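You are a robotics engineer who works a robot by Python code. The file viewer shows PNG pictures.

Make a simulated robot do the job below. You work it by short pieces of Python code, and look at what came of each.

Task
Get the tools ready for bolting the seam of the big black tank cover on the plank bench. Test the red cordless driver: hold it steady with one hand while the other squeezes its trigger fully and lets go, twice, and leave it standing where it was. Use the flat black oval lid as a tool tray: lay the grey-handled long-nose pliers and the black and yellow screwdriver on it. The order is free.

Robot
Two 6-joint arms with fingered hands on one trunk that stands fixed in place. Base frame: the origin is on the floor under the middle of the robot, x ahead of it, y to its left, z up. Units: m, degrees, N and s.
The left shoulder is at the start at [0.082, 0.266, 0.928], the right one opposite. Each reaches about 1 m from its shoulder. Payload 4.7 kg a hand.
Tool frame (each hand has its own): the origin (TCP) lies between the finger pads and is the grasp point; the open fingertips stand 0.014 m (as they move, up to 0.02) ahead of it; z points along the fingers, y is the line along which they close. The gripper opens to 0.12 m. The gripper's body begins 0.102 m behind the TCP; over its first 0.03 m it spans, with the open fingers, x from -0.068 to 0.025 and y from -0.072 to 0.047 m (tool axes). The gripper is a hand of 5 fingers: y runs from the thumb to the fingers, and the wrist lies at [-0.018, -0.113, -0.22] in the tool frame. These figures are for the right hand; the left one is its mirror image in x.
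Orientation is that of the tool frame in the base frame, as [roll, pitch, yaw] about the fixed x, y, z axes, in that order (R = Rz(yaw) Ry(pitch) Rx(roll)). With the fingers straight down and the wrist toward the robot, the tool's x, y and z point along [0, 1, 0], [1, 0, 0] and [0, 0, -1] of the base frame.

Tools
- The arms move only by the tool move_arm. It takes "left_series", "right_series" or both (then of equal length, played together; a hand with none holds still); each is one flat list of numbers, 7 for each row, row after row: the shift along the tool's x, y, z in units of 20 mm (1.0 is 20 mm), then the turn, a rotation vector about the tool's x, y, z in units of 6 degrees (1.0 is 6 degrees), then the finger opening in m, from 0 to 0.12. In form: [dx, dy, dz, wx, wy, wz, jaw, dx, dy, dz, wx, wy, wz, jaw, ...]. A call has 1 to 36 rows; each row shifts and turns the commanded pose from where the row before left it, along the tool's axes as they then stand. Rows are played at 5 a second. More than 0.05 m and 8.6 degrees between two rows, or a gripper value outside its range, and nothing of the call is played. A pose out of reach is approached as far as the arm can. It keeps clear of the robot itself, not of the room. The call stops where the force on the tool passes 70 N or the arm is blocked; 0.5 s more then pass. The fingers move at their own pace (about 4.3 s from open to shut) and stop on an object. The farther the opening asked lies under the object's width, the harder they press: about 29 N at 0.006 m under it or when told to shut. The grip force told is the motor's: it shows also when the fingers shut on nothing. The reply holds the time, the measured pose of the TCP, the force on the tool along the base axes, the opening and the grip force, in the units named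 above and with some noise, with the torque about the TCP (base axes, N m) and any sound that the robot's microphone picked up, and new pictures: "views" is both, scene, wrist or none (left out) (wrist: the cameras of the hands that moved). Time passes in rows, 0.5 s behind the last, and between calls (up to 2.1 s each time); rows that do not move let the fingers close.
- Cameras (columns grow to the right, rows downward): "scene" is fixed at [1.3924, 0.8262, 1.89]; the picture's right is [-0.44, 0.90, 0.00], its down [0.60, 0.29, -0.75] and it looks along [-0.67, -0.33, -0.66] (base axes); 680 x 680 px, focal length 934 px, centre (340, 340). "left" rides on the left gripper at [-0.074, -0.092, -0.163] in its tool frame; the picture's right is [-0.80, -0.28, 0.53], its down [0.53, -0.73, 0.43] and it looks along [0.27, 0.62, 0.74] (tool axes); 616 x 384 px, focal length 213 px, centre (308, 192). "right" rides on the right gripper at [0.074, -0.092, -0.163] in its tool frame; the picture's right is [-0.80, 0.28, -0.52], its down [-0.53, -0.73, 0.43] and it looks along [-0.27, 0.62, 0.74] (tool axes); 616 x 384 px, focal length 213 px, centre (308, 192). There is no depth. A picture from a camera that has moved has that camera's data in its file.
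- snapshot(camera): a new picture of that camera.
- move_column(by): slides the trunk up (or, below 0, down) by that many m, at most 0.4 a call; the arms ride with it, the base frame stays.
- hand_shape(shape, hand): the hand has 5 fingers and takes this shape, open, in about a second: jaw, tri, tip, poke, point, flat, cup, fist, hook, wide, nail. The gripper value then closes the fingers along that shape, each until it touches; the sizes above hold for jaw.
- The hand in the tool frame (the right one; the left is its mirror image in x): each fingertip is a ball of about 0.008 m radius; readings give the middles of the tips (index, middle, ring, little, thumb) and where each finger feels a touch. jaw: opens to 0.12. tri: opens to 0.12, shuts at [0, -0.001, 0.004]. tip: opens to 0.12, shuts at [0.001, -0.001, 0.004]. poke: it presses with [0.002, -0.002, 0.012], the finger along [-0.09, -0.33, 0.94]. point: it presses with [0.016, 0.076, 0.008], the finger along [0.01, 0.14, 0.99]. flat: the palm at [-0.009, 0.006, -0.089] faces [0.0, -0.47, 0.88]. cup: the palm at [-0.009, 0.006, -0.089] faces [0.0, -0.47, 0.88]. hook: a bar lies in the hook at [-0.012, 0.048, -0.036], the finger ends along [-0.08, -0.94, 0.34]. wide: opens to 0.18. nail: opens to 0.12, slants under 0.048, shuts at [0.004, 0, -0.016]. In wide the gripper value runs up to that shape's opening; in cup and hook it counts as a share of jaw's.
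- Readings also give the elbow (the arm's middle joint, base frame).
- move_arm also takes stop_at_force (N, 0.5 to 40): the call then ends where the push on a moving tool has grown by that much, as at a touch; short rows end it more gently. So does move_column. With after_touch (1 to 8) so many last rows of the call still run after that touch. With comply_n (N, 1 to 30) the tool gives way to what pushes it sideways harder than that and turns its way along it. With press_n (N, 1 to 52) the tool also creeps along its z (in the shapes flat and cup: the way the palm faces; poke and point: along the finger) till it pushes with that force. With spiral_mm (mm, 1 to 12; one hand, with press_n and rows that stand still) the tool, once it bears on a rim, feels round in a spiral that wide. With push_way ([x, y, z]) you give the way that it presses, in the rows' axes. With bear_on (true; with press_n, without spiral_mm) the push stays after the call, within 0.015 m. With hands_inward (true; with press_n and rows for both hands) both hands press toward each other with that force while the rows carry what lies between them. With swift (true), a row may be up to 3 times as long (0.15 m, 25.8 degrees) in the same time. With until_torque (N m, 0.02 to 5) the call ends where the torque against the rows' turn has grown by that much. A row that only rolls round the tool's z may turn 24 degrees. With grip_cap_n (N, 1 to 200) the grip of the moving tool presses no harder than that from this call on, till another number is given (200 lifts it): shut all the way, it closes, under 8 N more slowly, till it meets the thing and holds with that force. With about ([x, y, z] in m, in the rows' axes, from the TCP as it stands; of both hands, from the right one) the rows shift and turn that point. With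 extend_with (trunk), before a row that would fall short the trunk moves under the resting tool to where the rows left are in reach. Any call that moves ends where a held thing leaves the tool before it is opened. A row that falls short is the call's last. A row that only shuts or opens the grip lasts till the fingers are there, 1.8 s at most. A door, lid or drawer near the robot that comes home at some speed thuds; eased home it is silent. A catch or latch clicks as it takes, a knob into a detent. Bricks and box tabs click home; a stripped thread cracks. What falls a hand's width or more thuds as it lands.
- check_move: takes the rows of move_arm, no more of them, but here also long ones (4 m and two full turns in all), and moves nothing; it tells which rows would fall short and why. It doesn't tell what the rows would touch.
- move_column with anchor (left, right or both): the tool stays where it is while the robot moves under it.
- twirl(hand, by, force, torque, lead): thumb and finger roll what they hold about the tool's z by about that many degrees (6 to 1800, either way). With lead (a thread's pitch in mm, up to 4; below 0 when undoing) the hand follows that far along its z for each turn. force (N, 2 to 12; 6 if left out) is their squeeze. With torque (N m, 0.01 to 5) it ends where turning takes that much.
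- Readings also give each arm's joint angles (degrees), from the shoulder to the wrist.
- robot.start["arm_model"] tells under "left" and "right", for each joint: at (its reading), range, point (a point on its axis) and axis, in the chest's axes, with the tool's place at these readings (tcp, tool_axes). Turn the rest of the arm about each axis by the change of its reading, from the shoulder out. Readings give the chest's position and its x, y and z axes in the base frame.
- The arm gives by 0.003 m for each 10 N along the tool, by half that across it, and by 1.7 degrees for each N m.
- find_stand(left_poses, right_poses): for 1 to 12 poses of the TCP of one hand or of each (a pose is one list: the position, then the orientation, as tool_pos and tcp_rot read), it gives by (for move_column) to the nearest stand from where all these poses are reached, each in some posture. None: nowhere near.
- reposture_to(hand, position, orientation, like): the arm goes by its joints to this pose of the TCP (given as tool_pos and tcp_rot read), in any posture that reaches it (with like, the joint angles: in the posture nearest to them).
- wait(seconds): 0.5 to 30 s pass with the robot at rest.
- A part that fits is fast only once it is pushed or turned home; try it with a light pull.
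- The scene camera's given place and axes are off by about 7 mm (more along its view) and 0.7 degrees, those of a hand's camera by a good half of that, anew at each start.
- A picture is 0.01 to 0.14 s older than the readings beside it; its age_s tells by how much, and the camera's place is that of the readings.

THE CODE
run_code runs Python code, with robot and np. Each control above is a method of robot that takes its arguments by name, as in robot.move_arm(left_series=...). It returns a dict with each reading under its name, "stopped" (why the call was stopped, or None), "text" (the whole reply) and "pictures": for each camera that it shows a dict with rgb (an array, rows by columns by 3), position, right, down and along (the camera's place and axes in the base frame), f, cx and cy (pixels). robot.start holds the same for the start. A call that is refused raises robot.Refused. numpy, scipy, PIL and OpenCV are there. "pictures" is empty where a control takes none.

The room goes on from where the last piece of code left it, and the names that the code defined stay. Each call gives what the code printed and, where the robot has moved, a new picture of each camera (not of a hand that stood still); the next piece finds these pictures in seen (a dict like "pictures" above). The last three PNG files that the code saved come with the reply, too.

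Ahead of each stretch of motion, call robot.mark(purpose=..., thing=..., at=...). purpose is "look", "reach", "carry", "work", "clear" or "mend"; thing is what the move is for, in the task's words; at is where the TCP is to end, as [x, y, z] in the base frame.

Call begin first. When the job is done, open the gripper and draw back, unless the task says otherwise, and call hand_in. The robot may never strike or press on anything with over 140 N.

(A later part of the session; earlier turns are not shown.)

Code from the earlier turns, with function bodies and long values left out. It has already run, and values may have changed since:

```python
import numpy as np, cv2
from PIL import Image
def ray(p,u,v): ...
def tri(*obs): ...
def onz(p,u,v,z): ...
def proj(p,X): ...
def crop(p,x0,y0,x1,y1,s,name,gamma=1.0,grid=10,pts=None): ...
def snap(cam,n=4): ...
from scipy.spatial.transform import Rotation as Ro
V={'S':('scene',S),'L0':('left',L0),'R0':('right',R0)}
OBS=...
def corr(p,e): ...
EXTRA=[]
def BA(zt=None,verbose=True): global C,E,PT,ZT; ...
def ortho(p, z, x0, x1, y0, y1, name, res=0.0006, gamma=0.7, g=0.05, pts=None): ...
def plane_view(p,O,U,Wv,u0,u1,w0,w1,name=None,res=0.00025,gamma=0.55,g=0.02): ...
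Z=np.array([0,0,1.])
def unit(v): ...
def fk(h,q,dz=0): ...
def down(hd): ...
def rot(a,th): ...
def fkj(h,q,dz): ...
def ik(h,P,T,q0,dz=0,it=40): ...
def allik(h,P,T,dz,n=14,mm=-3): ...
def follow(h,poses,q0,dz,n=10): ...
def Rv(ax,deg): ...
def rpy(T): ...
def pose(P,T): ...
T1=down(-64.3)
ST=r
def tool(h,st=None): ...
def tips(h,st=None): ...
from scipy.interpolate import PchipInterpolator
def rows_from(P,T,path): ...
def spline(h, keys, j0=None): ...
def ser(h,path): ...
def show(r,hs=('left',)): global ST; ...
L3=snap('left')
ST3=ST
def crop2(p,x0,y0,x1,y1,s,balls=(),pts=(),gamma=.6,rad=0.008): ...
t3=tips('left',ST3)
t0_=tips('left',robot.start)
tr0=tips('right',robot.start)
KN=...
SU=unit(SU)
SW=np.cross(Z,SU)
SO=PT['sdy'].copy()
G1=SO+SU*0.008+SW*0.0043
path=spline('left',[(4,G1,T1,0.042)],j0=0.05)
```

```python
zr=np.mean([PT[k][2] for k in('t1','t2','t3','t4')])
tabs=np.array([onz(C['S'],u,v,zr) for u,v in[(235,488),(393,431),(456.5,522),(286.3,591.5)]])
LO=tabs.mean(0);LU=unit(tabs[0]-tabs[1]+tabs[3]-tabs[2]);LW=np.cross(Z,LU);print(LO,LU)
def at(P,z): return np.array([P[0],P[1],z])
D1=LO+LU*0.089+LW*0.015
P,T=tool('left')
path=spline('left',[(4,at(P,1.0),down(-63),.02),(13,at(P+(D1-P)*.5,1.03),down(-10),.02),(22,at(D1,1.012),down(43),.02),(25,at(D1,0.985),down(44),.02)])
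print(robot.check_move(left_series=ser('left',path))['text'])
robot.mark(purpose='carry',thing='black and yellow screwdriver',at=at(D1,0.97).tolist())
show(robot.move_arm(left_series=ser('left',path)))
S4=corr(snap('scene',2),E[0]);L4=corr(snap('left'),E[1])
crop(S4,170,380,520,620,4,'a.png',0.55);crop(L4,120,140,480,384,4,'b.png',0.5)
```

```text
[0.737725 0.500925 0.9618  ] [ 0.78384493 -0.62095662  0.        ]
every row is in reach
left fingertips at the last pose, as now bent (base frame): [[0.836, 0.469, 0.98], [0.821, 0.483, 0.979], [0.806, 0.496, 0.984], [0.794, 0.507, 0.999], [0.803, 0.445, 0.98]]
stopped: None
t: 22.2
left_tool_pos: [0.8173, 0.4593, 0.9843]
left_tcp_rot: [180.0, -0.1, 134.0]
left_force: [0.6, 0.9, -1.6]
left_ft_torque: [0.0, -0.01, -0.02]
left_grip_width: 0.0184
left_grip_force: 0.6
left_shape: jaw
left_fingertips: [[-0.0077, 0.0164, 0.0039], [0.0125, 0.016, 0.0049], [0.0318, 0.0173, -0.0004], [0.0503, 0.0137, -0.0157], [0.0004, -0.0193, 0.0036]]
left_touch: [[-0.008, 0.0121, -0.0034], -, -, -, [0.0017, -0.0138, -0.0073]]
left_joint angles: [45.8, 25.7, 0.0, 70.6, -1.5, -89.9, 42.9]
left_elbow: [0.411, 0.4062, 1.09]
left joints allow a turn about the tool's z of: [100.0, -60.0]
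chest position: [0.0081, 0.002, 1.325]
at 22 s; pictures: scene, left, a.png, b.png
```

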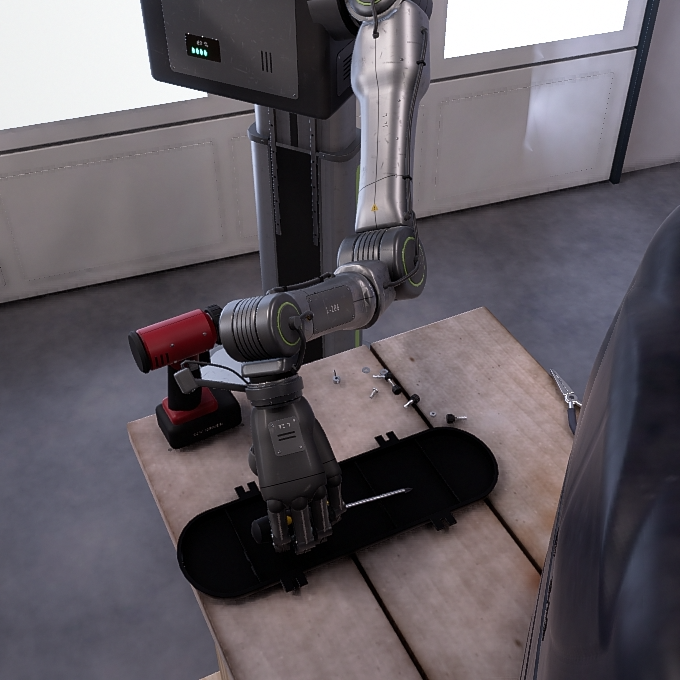

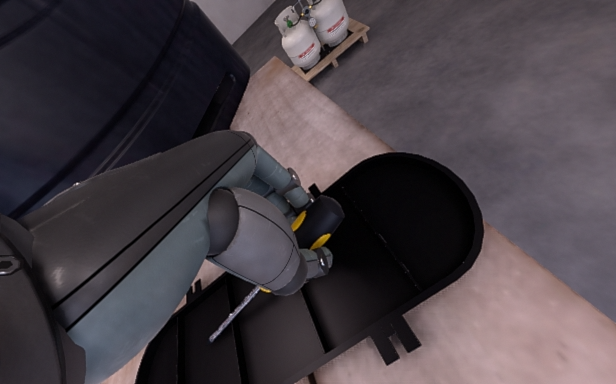

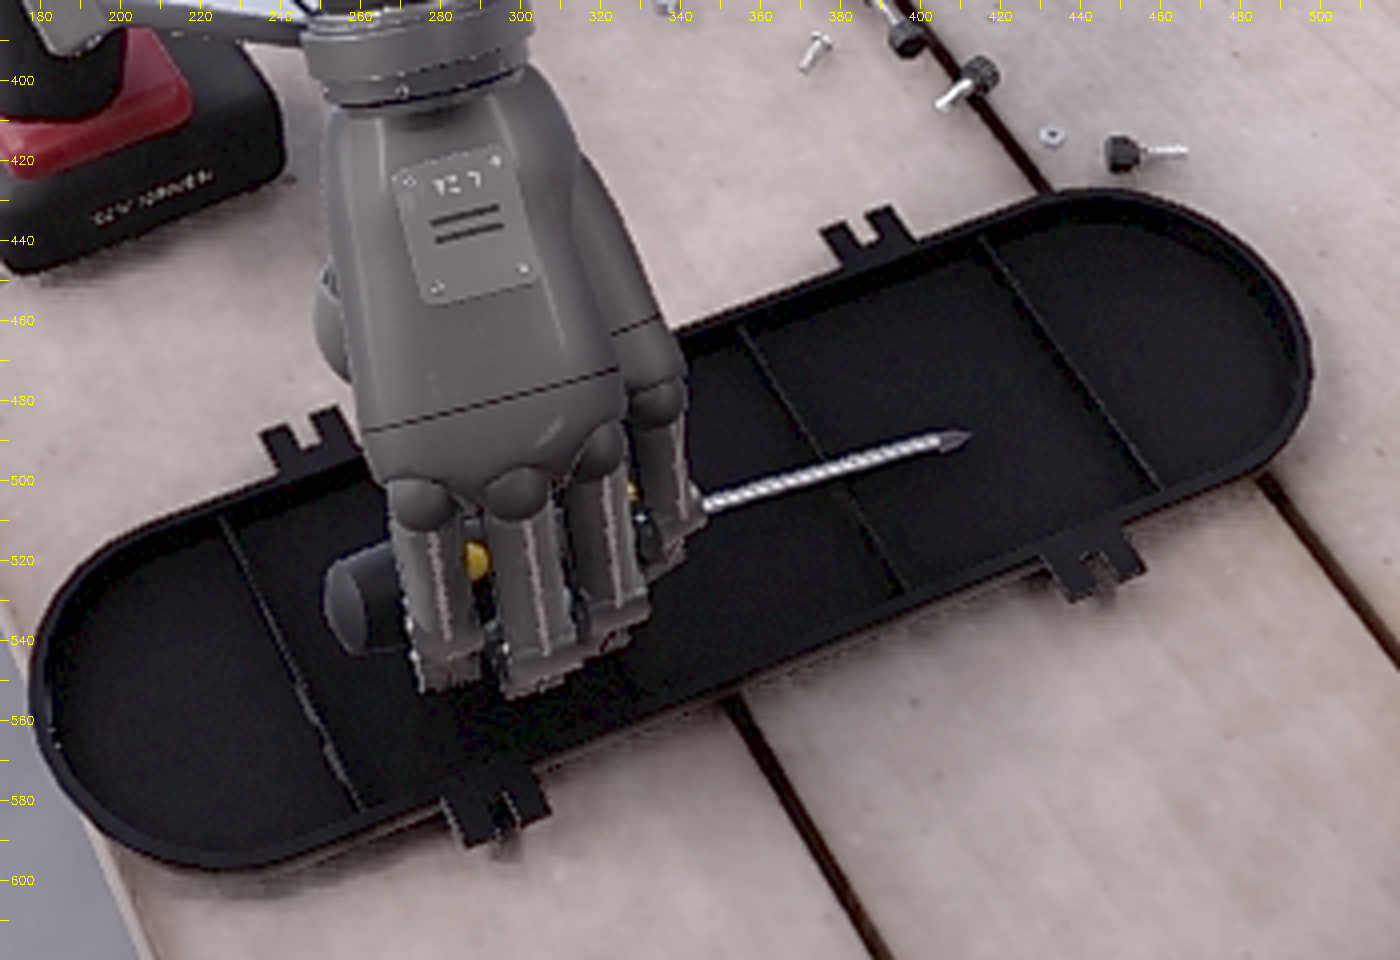

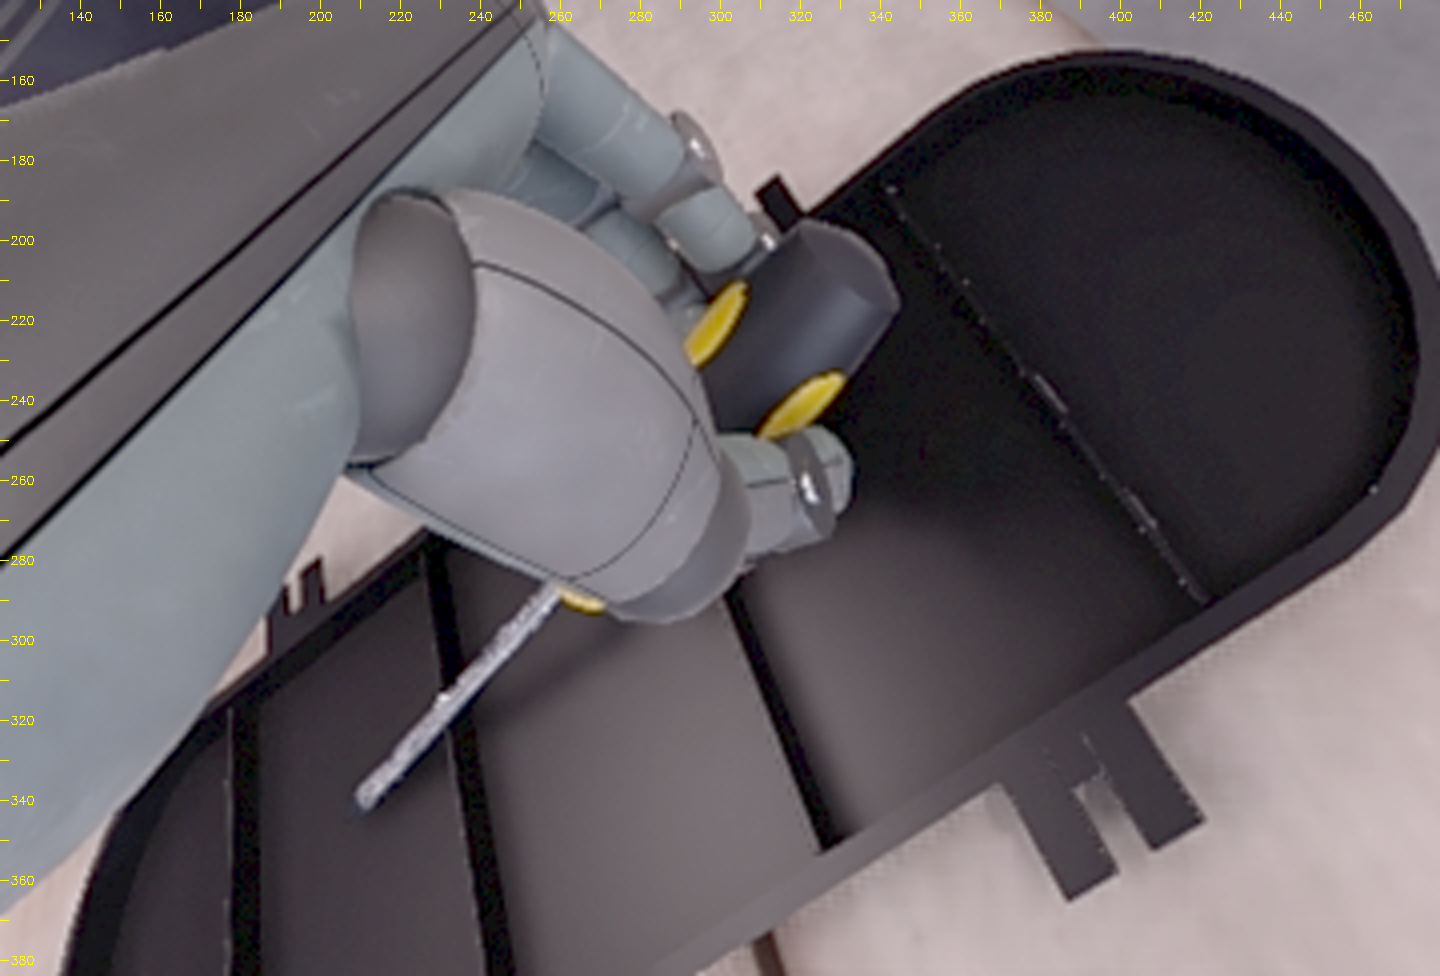

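```python
def lid(X): X=np.array(X);return np.array([(X-LO)@LU,(X-LO)@LW,X[2]-ZT]).round(4)
for nm,a,b in[('tip',(413,489),(207.5,345.5)),('end',(254.5,531),(333,204)),('tab',(235,488),(421.5,345)),('tab2',(254.3,481.2),(387,365.3))]:
    X,e=tri((S4,*a),(L4,*b));print(nm,lid(X),e)
print([lid(t) for t in tips('left')])
# rib height: top and foot of the rib at l=-0.045
def onl(p,u,v,l):
    o,d=ray(p,u,v);return o+d*(l-(o-LO)@LU)/(d@LU)
print(lid(onl(L4,237,360,-0.045)),lid(onl(L4,245.5,360,-0.044)),lid(onl(L4,177,360,-0.135)),lid(onl(L4,185,360,-0.134)))
```

```text
tip [-0.0935  0.0096  0.0044] [0.0005, 0.0005]
end [0.1245 0.0196 0.0554] [0.0002, 0.0002]
tab [ 0.1144 -0.0816  0.0167] [0.0005, 0.0005]
tab2 [ 0.0878 -0.0817  0.0163] [0.0001, 0.0001]
[array([0.098 , 0.032 , 0.0319]), array([0.0779, 0.0343, 0.0309]), array([0.059 , 0.0381, 0.0363]), array([0.0402, 0.037 , 0.0516]), array([ 0.0853, -0.0023,  0.0322])]
[-0.045  -0.0234  0.0118] [-0.044  -0.0251  0.0021] [-0.135   0.0144  0.0117] [-0.134   0.0127  0.0027]
at 22 s; pictures: none, as the robot has not moved
```

```python
P,T=tool('left')
robot.mark(purpose='carry',thing='black and yellow screwdriver',at=at(P,0.9665).tolist())
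path=spline('left',[(5,at(P+LU*0.002,0.9665),T,.02)])
show(robot.move_arm(left_series=ser('left',path),stop_at_force=3))
show(robot.move_arm(left_series=sum([[0,0,0,0,0,0,j] for j in(.024,.028,.032,.036,.04,.044)],[])))
S4=corr(snap('scene',2),E[0]);L4=corr(snap('left'),E[1])
crop(L4,120,140,480,384,4,'b.png',0.5)
```

```text
stopped: None
t: 23.6
left_tool_pos: [0.8195, 0.4579, 0.9673]
left_tcp_rot: [180.0, 0.0, 134.0]
left_force: [0.6, 0.7, 1.7]
left_ft_torque: [-0.04, 0.03, -0.04]
left_grip_width: 0.0185
left_grip_force: 0.6
left_shape: jaw
left_fingertips: [[-0.0068, 0.0169, 0.0043], [0.0136, 0.0162, 0.0044], [0.0318, 0.0173, -0.0004], [0.0503, 0.0137, -0.0157], [0.0004, -0.0193, 0.0036]]
left_touch: [[-0.0091, 0.0142, 0.0042], -, -, -, [-0.0028, -0.0212, 0.0107]]
left_joint angles: [45.2, 25.0, 0.0, 68.9, -2.1, -87.6, 43.3]
left_elbow: [0.4092, 0.4051, 1.0863]
left joints allow a turn about the tool's z of: [100.0, -50.0]
chest position: [0.0076, 0.0017, 1.3251]
stopped: None
t: 26.3
left_tool_pos: [0.8194, 0.4579, 0.9671]
left_tcp_rot: [179.9, -0.3, 134.1]
left_force: [0.3, -0.4, 3.2]
left_mean force: [-0.55, 0.03, 3.18]
left_ft_torque: [0.06, -0.09, -0.01]
left_grip_width: 0.0431
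left_grip_force: 0.0
left_shape: jaw
left_fingertips: [[-0.0076, 0.029, 0.0037], [0.0134, 0.0276, 0.0036], [0.0318, 0.0304, 0.0008], [0.0509, 0.0328, -0.0148], [0.0001, -0.0248, 0.0014]]
left_touch: [[-0.0119, 0.0312, 0.0138], [0.0146, 0.044, 0.0026], -, -, -]
left_joint angles: [45.3, 24.9, 0.0, 68.7, -2.5, -87.6, 43.5]
left_elbow: [0.4096, 0.4023, 1.0864]
left joints allow a turn about the tool's z of: [100.0, -50.0]
chest position: [0.0061, 0.0028, 1.3243]
at 26 s; pictures: scene, left, b.png
```

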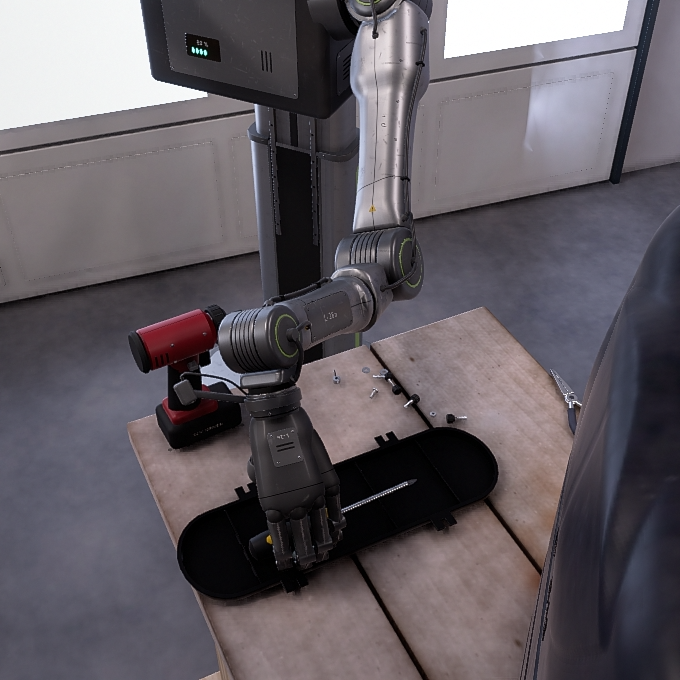

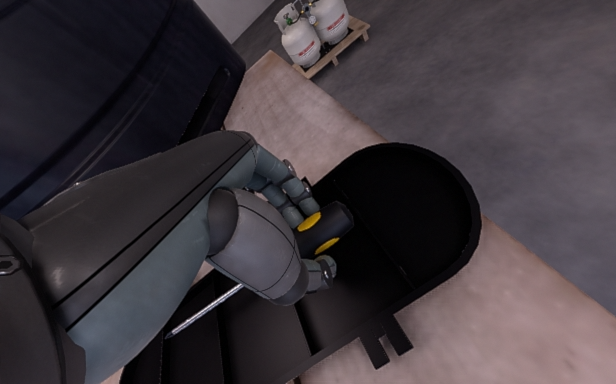

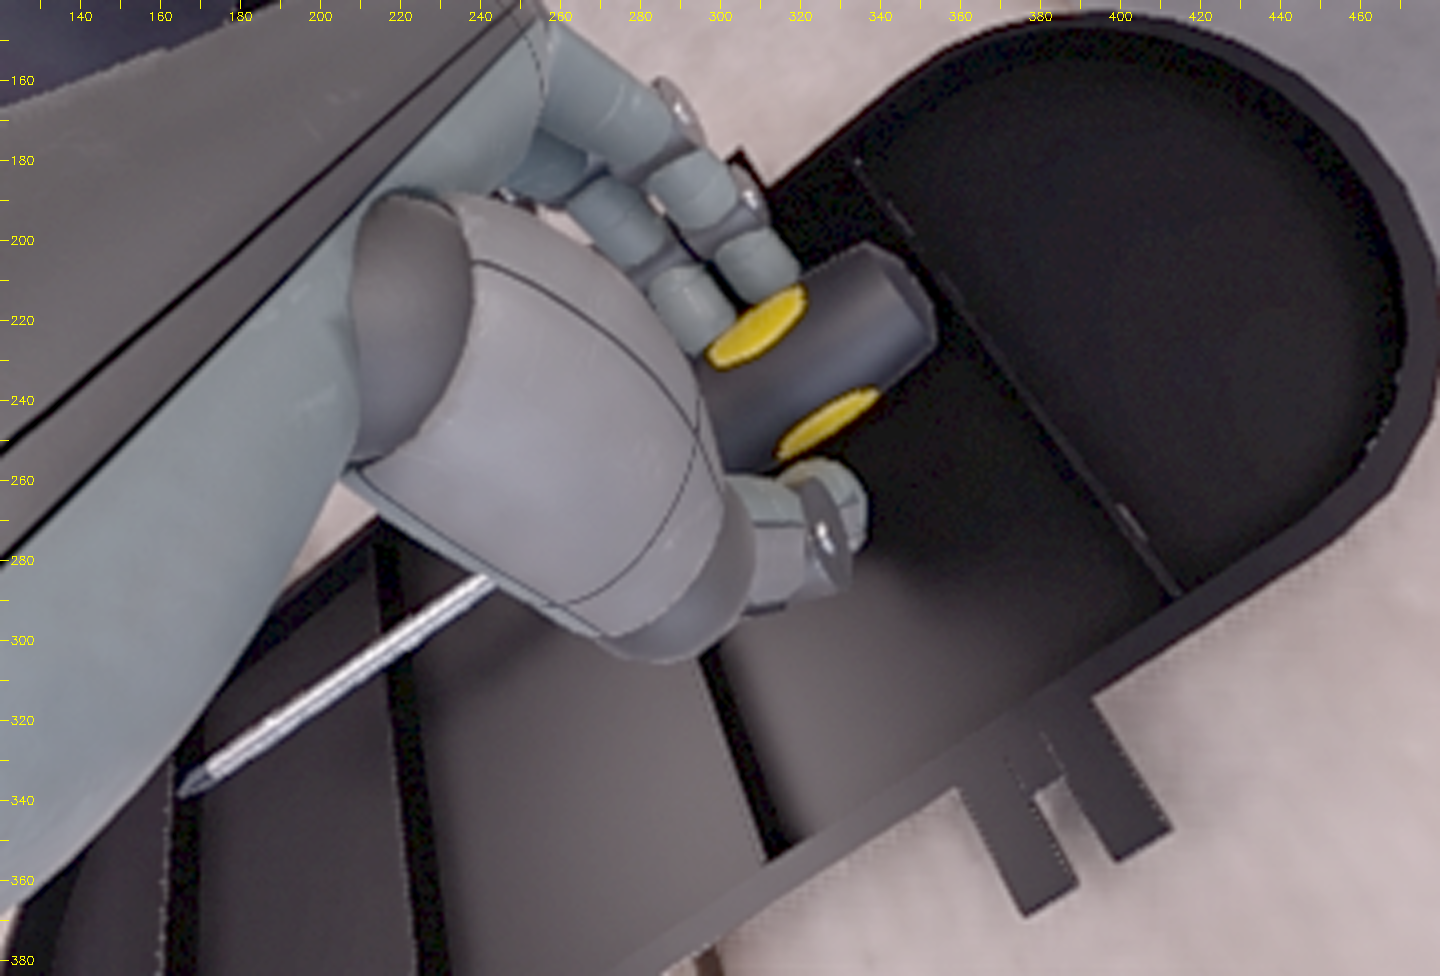

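```python
PO=PT['ppiv'].copy();PU=PT['ppiv']-PT['ptip'];PU[2]=0;PU=unit(PU);PW=np.cross(Z,PU);PO[2]=ZT+0.005
G2=PO+PU*0.068;hd2=np.degrees(np.arctan2(PU[1],PU[0]))-90;print(G2,hd2)
P,T=tool('left')
robot.mark(purpose='clear',thing='black and yellow screwdriver',at=at(P,1.01).tolist())
path=spline('left',[(2,at(P,0.975),T,.047),(5,at(P,1.01),T,.056),(13,at(P+(G2-P)*.5,1.04),down(0),.08),(21,at(G2,1.02),down(hd2),.08),(23,at(G2,1.0),down(hd2),.08)],j0=.044)
print(robot.check_move(left_series=ser('left',path))['text'])
robot.mark(purpose='reach',thing='grey-handled long-nose pliers',at=at(G2,0.964).tolist())
show(robot.move_arm(left_series=ser('left',path)))
S5=snap('scene',2);L5=snap('left');ST5=ST
V['L5']=('left',L5);C['L5']=corr(L5,E[1])
Image.fromarray(crop2(C['L5'],160,60,500,384,4,tips('left'),list(PT.values()),gamma=.8)).save('a.png')
crop(S5,170,380,520,620,4,'b.png',0.55)
```

```text
[0.47341006 0.75129278 0.95350284] -46.57384910461091
every row is in reach
left fingertips at the last pose, as now bent (base frame): [[0.487, 0.725, 0.994], [0.5, 0.74, 0.994], [0.516, 0.751, 0.997], [0.531, 0.763, 1.013], [0.454, 0.769, 0.996]]
stopped: None
t: 31.4
left_tool_pos: [0.4718, 0.7518, 0.9979]
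left_tcp_rot: [179.8, 0.0, 43.5]
left_force: [-0.3, 0.8, -0.3]
left_ft_torque: [0.0, 0.02, 0.0]
left_grip_width: 0.0816
left_grip_force: 0.0
left_shape: jaw
left_fingertips: [[-0.0068, 0.0485, 0.0046], [0.0134, 0.0482, 0.005], [0.0327, 0.0488, 0.0003], [0.0513, 0.05, -0.0156], [0.0001, -0.0484, 0.0043]]
left_joint angles: [3.4, 78.3, 0.0, 65.1, 113.8, -76.3, -75.0]
left_elbow: [0.1192, 0.6851, 1.2408]
left joints allow a turn about the tool's z of: [40.0, -50.0]
chest position: [0.0057, 0.0052, 1.3255]
at 31 s; pictures: scene, left, a.png, b.png
```

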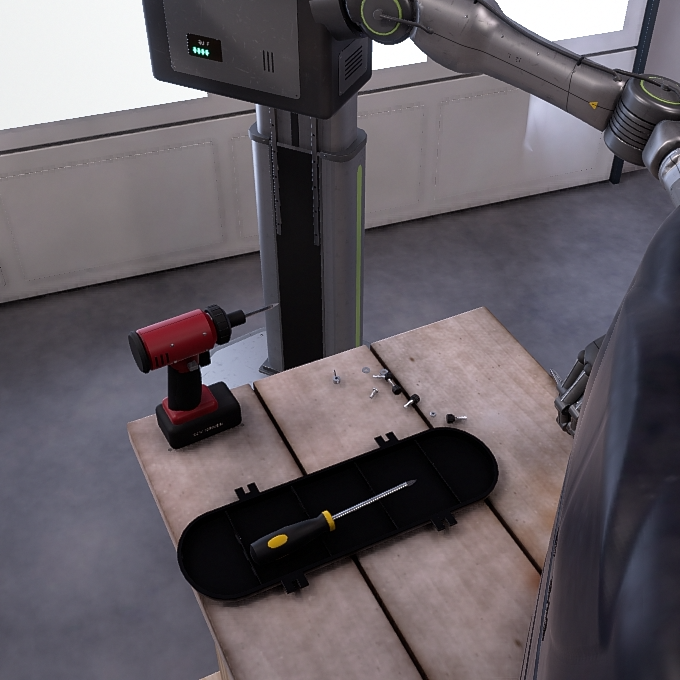

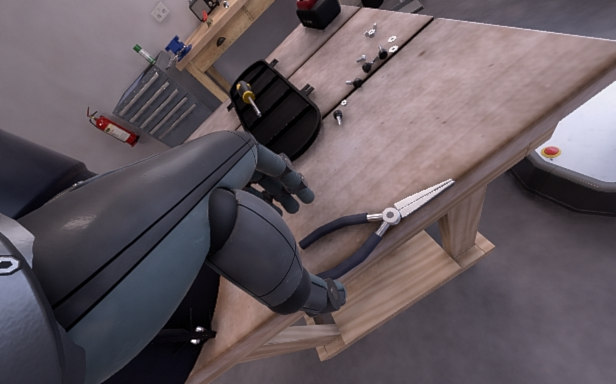

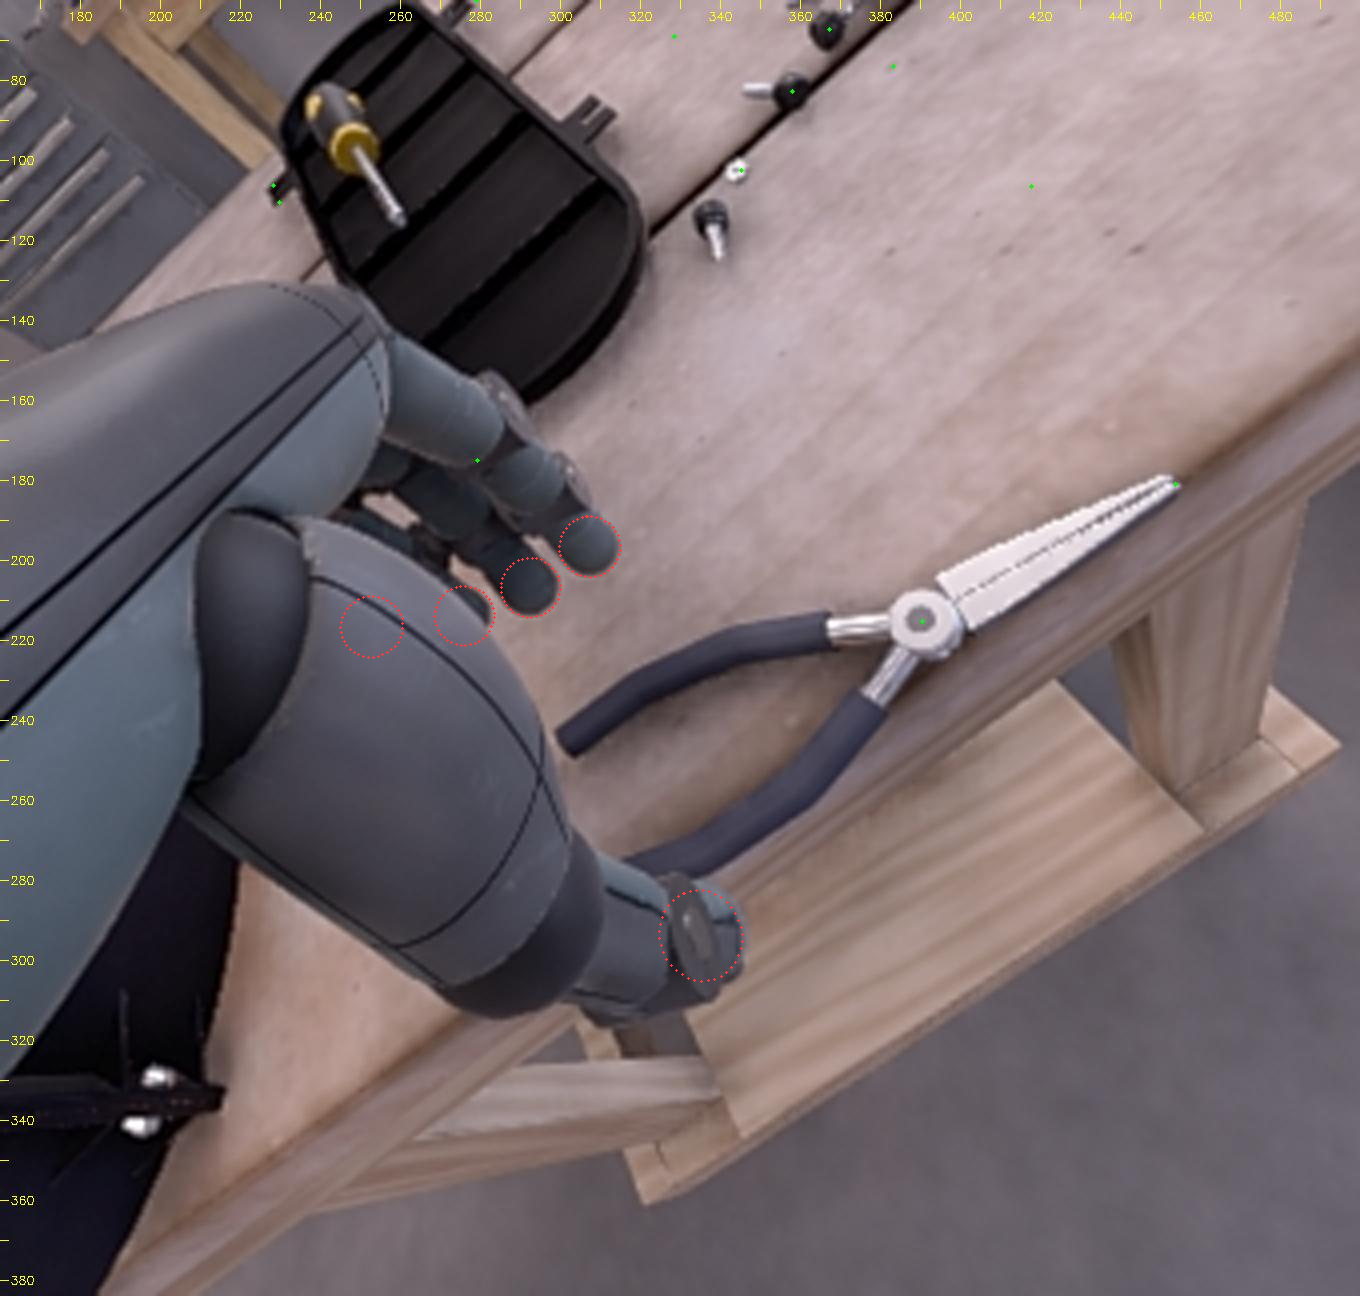

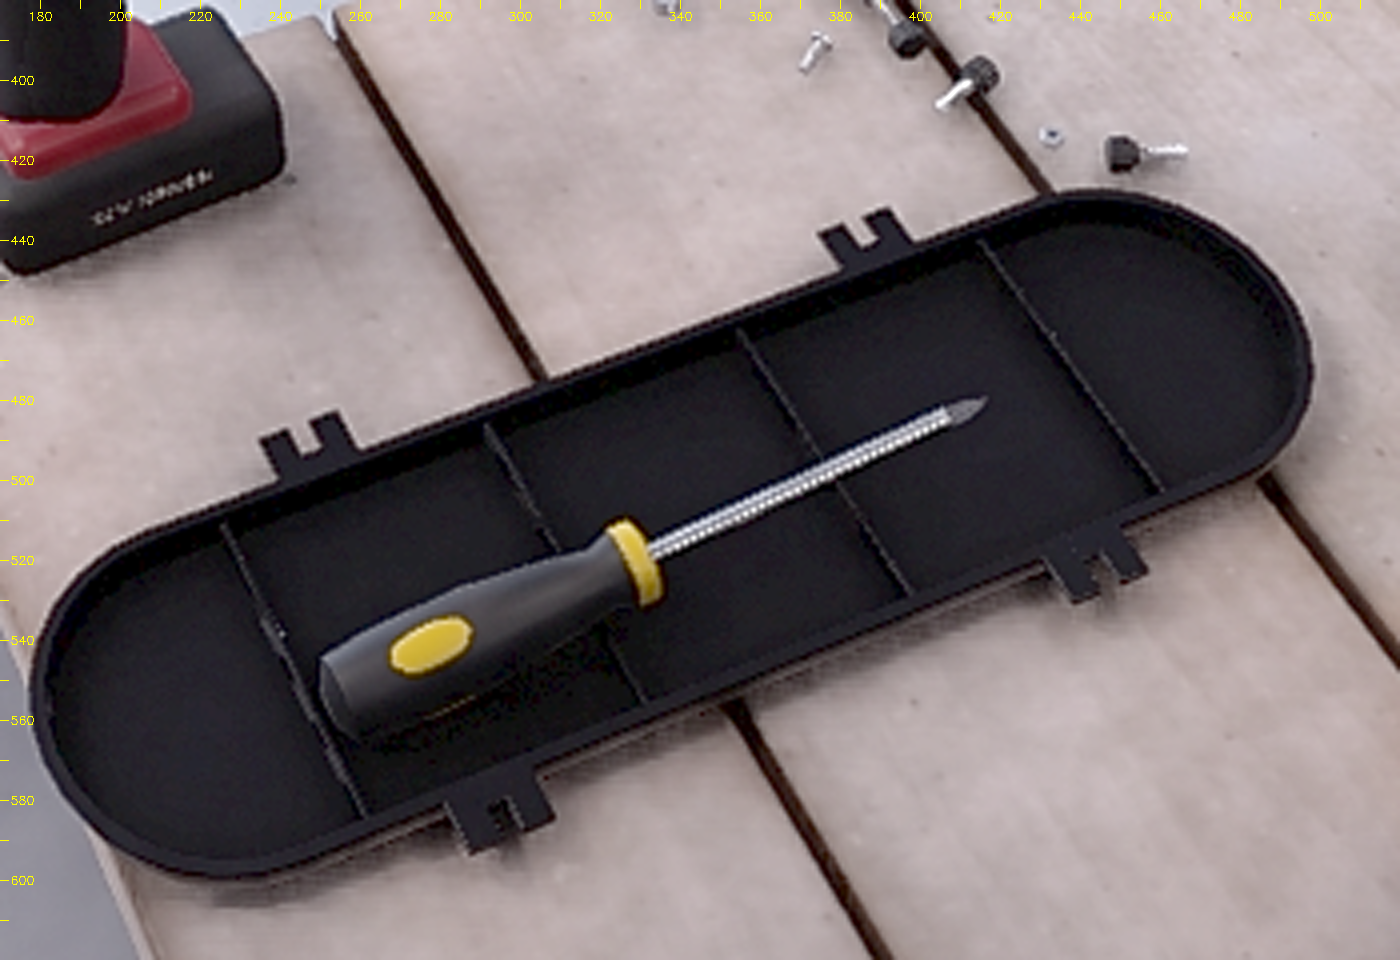

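```python
for n,uv in dict(ppiv=(390,215),ptip=(453.3,180.3),k2=(357.7,82.7),k1=(366.8,67.5),nut=(344.4,102)).items(): OBS[n][1]['L5']=uv
t5=tips('left',ST5);KN+=[('L5',t5[0],(307.3,196.5)),('L5',t5[1],(292.5,206.5)),('L5',t5[4],(335.3,292.3))]
BA(verbose=False)
PO=PT['ppiv'].copy();print(PO,PT['ptip']);PU=PT['ppiv']-PT['ptip'];PU[2]=0;PU=unit(PU);PW=np.cross(Z,PU);PO[2]=ZT+0.0047
Image.fromarray(np.vstack([plane_view(C[k],PO,PU,PW,-0.08,0.13,-0.05,0.05,res=0.00016,gamma=.8,g=.01) for k in('L0','L5')])).save('a.png')
cS5=corr(S5,E[0])
print('sd tip',lid(tri((cS5,417,479.5),(C['L5'],260.5,116.5))[0]),'collar',lid(tri((cS5,332,518.5),(C['L5'],249.3,97.5))[0]))
print('handle end',(lambda X:((X-PO)@PU,(X-PO)@PW,X[2]-ZT))(tri((C['L0'],226.7,280.5),(C['L5'],301,246.5))[0]))
```

```text
cost 25.39066899827474 ZT 0.9484 +- 0.0008
[[-3.79  3.47 -5.69 -0.12 -0.4   0.08]
 [-4.92  0.48  4.98  0.24  0.4   0.15]
 [-0.94 -1.21 -4.45 -0.09  0.14  0.01]]
[]
[0.42440703 0.70463845 0.95759691] [0.37912701 0.66190294 0.95669679]
sd tip [-0.0925  0.0193  0.0347] collar [0.0263 0.0213 0.0255]
handle end (np.float64(0.1042131716753446), np.float64(-0.02113185605299265), np.float64(0.006299828340670555))
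at 31 s; pictures: a.png
```

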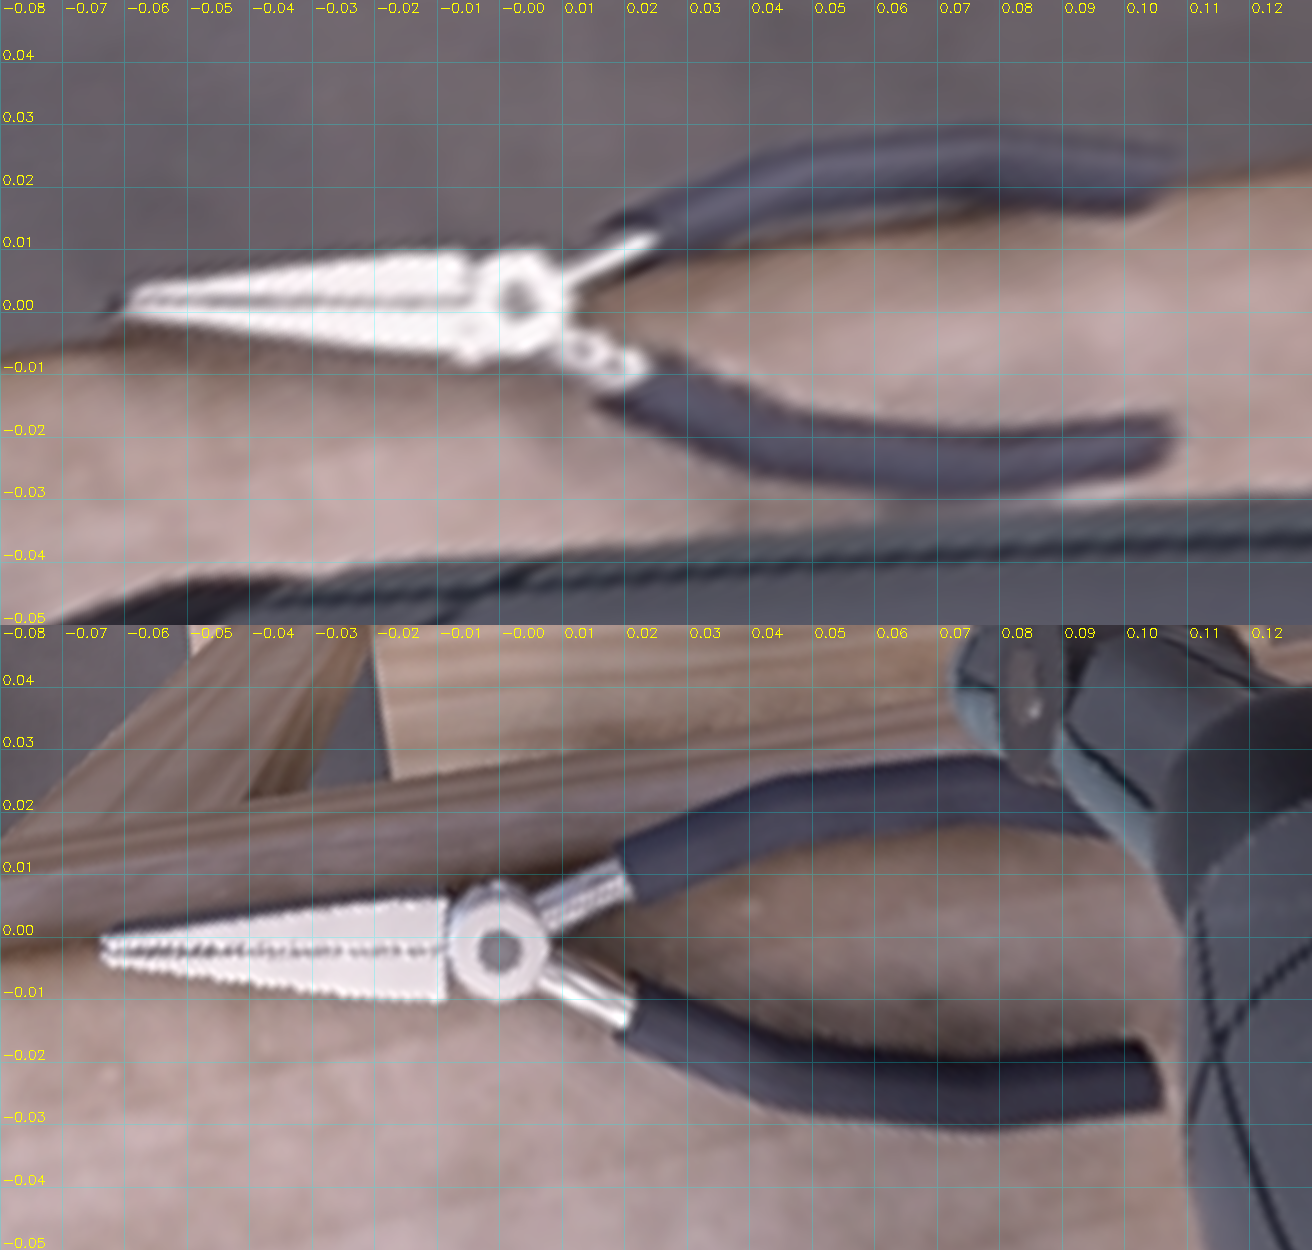

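```python
hd2=np.degrees(np.arctan2(PU[1],PU[0]))-90
T2=down(hd2)@Rv([1,0,0],-3.5)
G2=PO+PU*0.054-PW*0.0015
robot.mark(purpose='reach',thing='grey-handled long-nose pliers',at=at(G2,0.959).tolist())
path=spline('left',[(5,at(G2,0.976),T2,.076),(8,at(G2,0.964),T2,.072),(12,at(G2,0.9588),T2,.072)],j0=.08)
show(robot.move_arm(left_series=ser('left',path),stop_at_force=2.5))
def pl(X): return np.array([(X-PO)@PU,(X-PO)@PW,X[2]-ZT]).round(4)
print([pl(t) for t in tips('left')])
L6=corr(snap('left'),E[1])
Image.fromarray(crop2(L6,250,130,480,330,6,tips('left'),[PT['ppiv'],PT['ptip']],gamma=.7)).save('a.png')
```

```text
stopped: stopped in row 12 (left hand): the force on the tool changed by as much as was asked; the commanded pose now lies on the row's line, as far along as the tool got
t: 34.7
left_tool_pos: [0.4654, 0.7404, 0.9618]
left_tcp_rot: [176.7, 0.2, 43.3]
left_force: [-0.7, 0.3, 0.8]
left_ft_torque: [0.02, -0.01, 0.03]
left_grip_width: 0.0715
left_grip_force: 0.1
left_shape: jaw
left_fingertips: [[-0.0066, 0.0441, 0.005], [0.0122, 0.0438, 0.0049], [0.0333, 0.0449, 0.0], [0.0498, 0.0483, -0.0152], [-0.0001, -0.045, 0.0028]]
left_touch: [-, [0.008, 0.044, 0.0133], -, -, -]
left_joint angles: [0.3, 75.7, 0.0, 65.6, 116.3, -72.8, -78.5]
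left_elbow: [0.102, 0.6792, 1.2238]
left joints allow a turn about the tool's z of: [50.0, -50.0]
chest position: [0.0054, 0.005, 1.3255]
stopped in row 12 (left hand): the force on the tool changed by as much as was asked; the commanded pose now lies on the row's line, as far along as the tool got
[array([ 0.0477, -0.0464,  0.011 ]), array([ 0.0665, -0.0461,  0.011 ]), array([ 0.0876, -0.047 ,  0.0159]), array([ 0.1042, -0.0495,  0.0312]), array([0.0543, 0.0426, 0.008 ])]
at 35 s; pictures: scene, left, a.png
```

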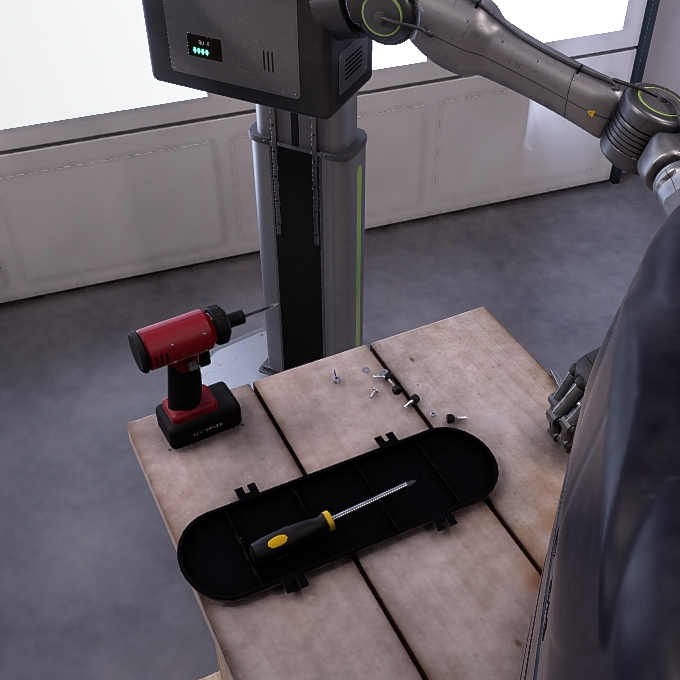

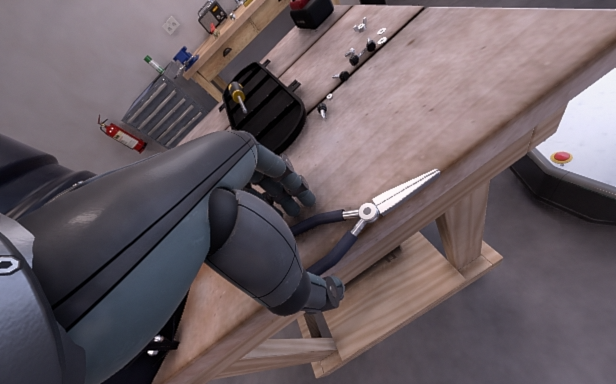

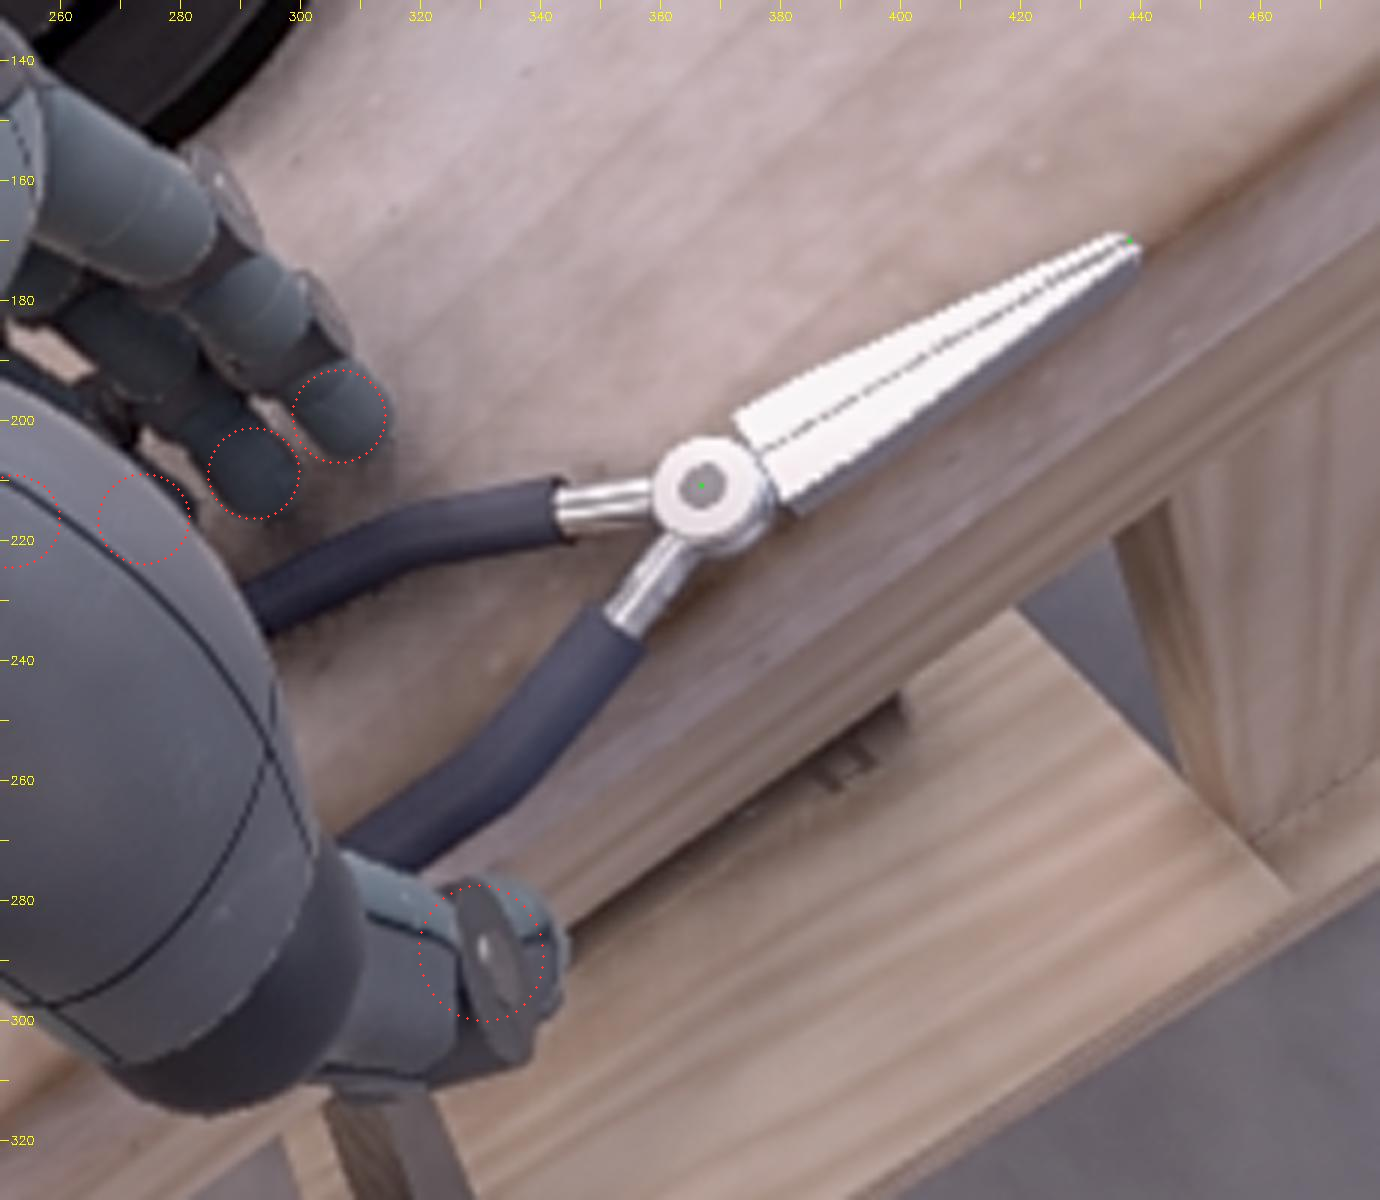

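```python
show(robot.move_arm(left_series=[0,0,0.04,0,0,0,0.066, 0,0,0,0,0,0,0.06, 0,0,0,0,0,0,0.04, 0,0,0,0,0,0,0.04],grip_cap_n=10))
print([pl(t) for t in tips('left')])
L6=corr(snap('left'),E[1])
Image.fromarray(crop2(L6,250,130,480,330,6,tips('left'),[PT['ppiv'],PT['ptip']],gamma=.7)).save('a.png')
```

```text
stopped: None
t: 36.4
left_tool_pos: [0.4654, 0.7401, 0.9622]
left_tcp_rot: [176.5, 0.2, 43.3]
left_force: [0.6, -1.0, 3.8]
left_mean force: [0.83, -1.06, 3.88]
left_ft_torque: [-0.1, -0.08, 0.04]
left_grip_width: 0.0514
left_grip_force: 10.5
left_shape: jaw
left_fingertips: [[-0.0068, 0.0351, 0.0054], [0.013, 0.0379, 0.005], [0.033, 0.0357, -0.0002], [0.0499, 0.0331, -0.0147], [-0.0002, -0.0309, 0.0033]]
left_touch: [[-0.0082, 0.0323, 0.0091], [0.0137, 0.0326, 0.0073], [0.0322, 0.0308, 0.0047], -, [-0.0012, -0.0247, 0.0046]]
left_joint angles: [0.4, 75.6, 0.0, 65.2, 116.4, -73.0, -78.7]
left_elbow: [0.1037, 0.6826, 1.2178]
left joints allow a turn about the tool's z of: [50.0, -50.0]
chest position: [0.0044, 0.003, 1.3246]
[array([ 0.0473, -0.0377,  0.0106]), array([ 0.0671, -0.0405,  0.0111]), array([ 0.0871, -0.038 ,  0.0161]), array([ 0.1041, -0.0345,  0.0303]), array([0.054 , 0.0283, 0.0086])]
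at 36 s; pictures: scene, left, a.png
```

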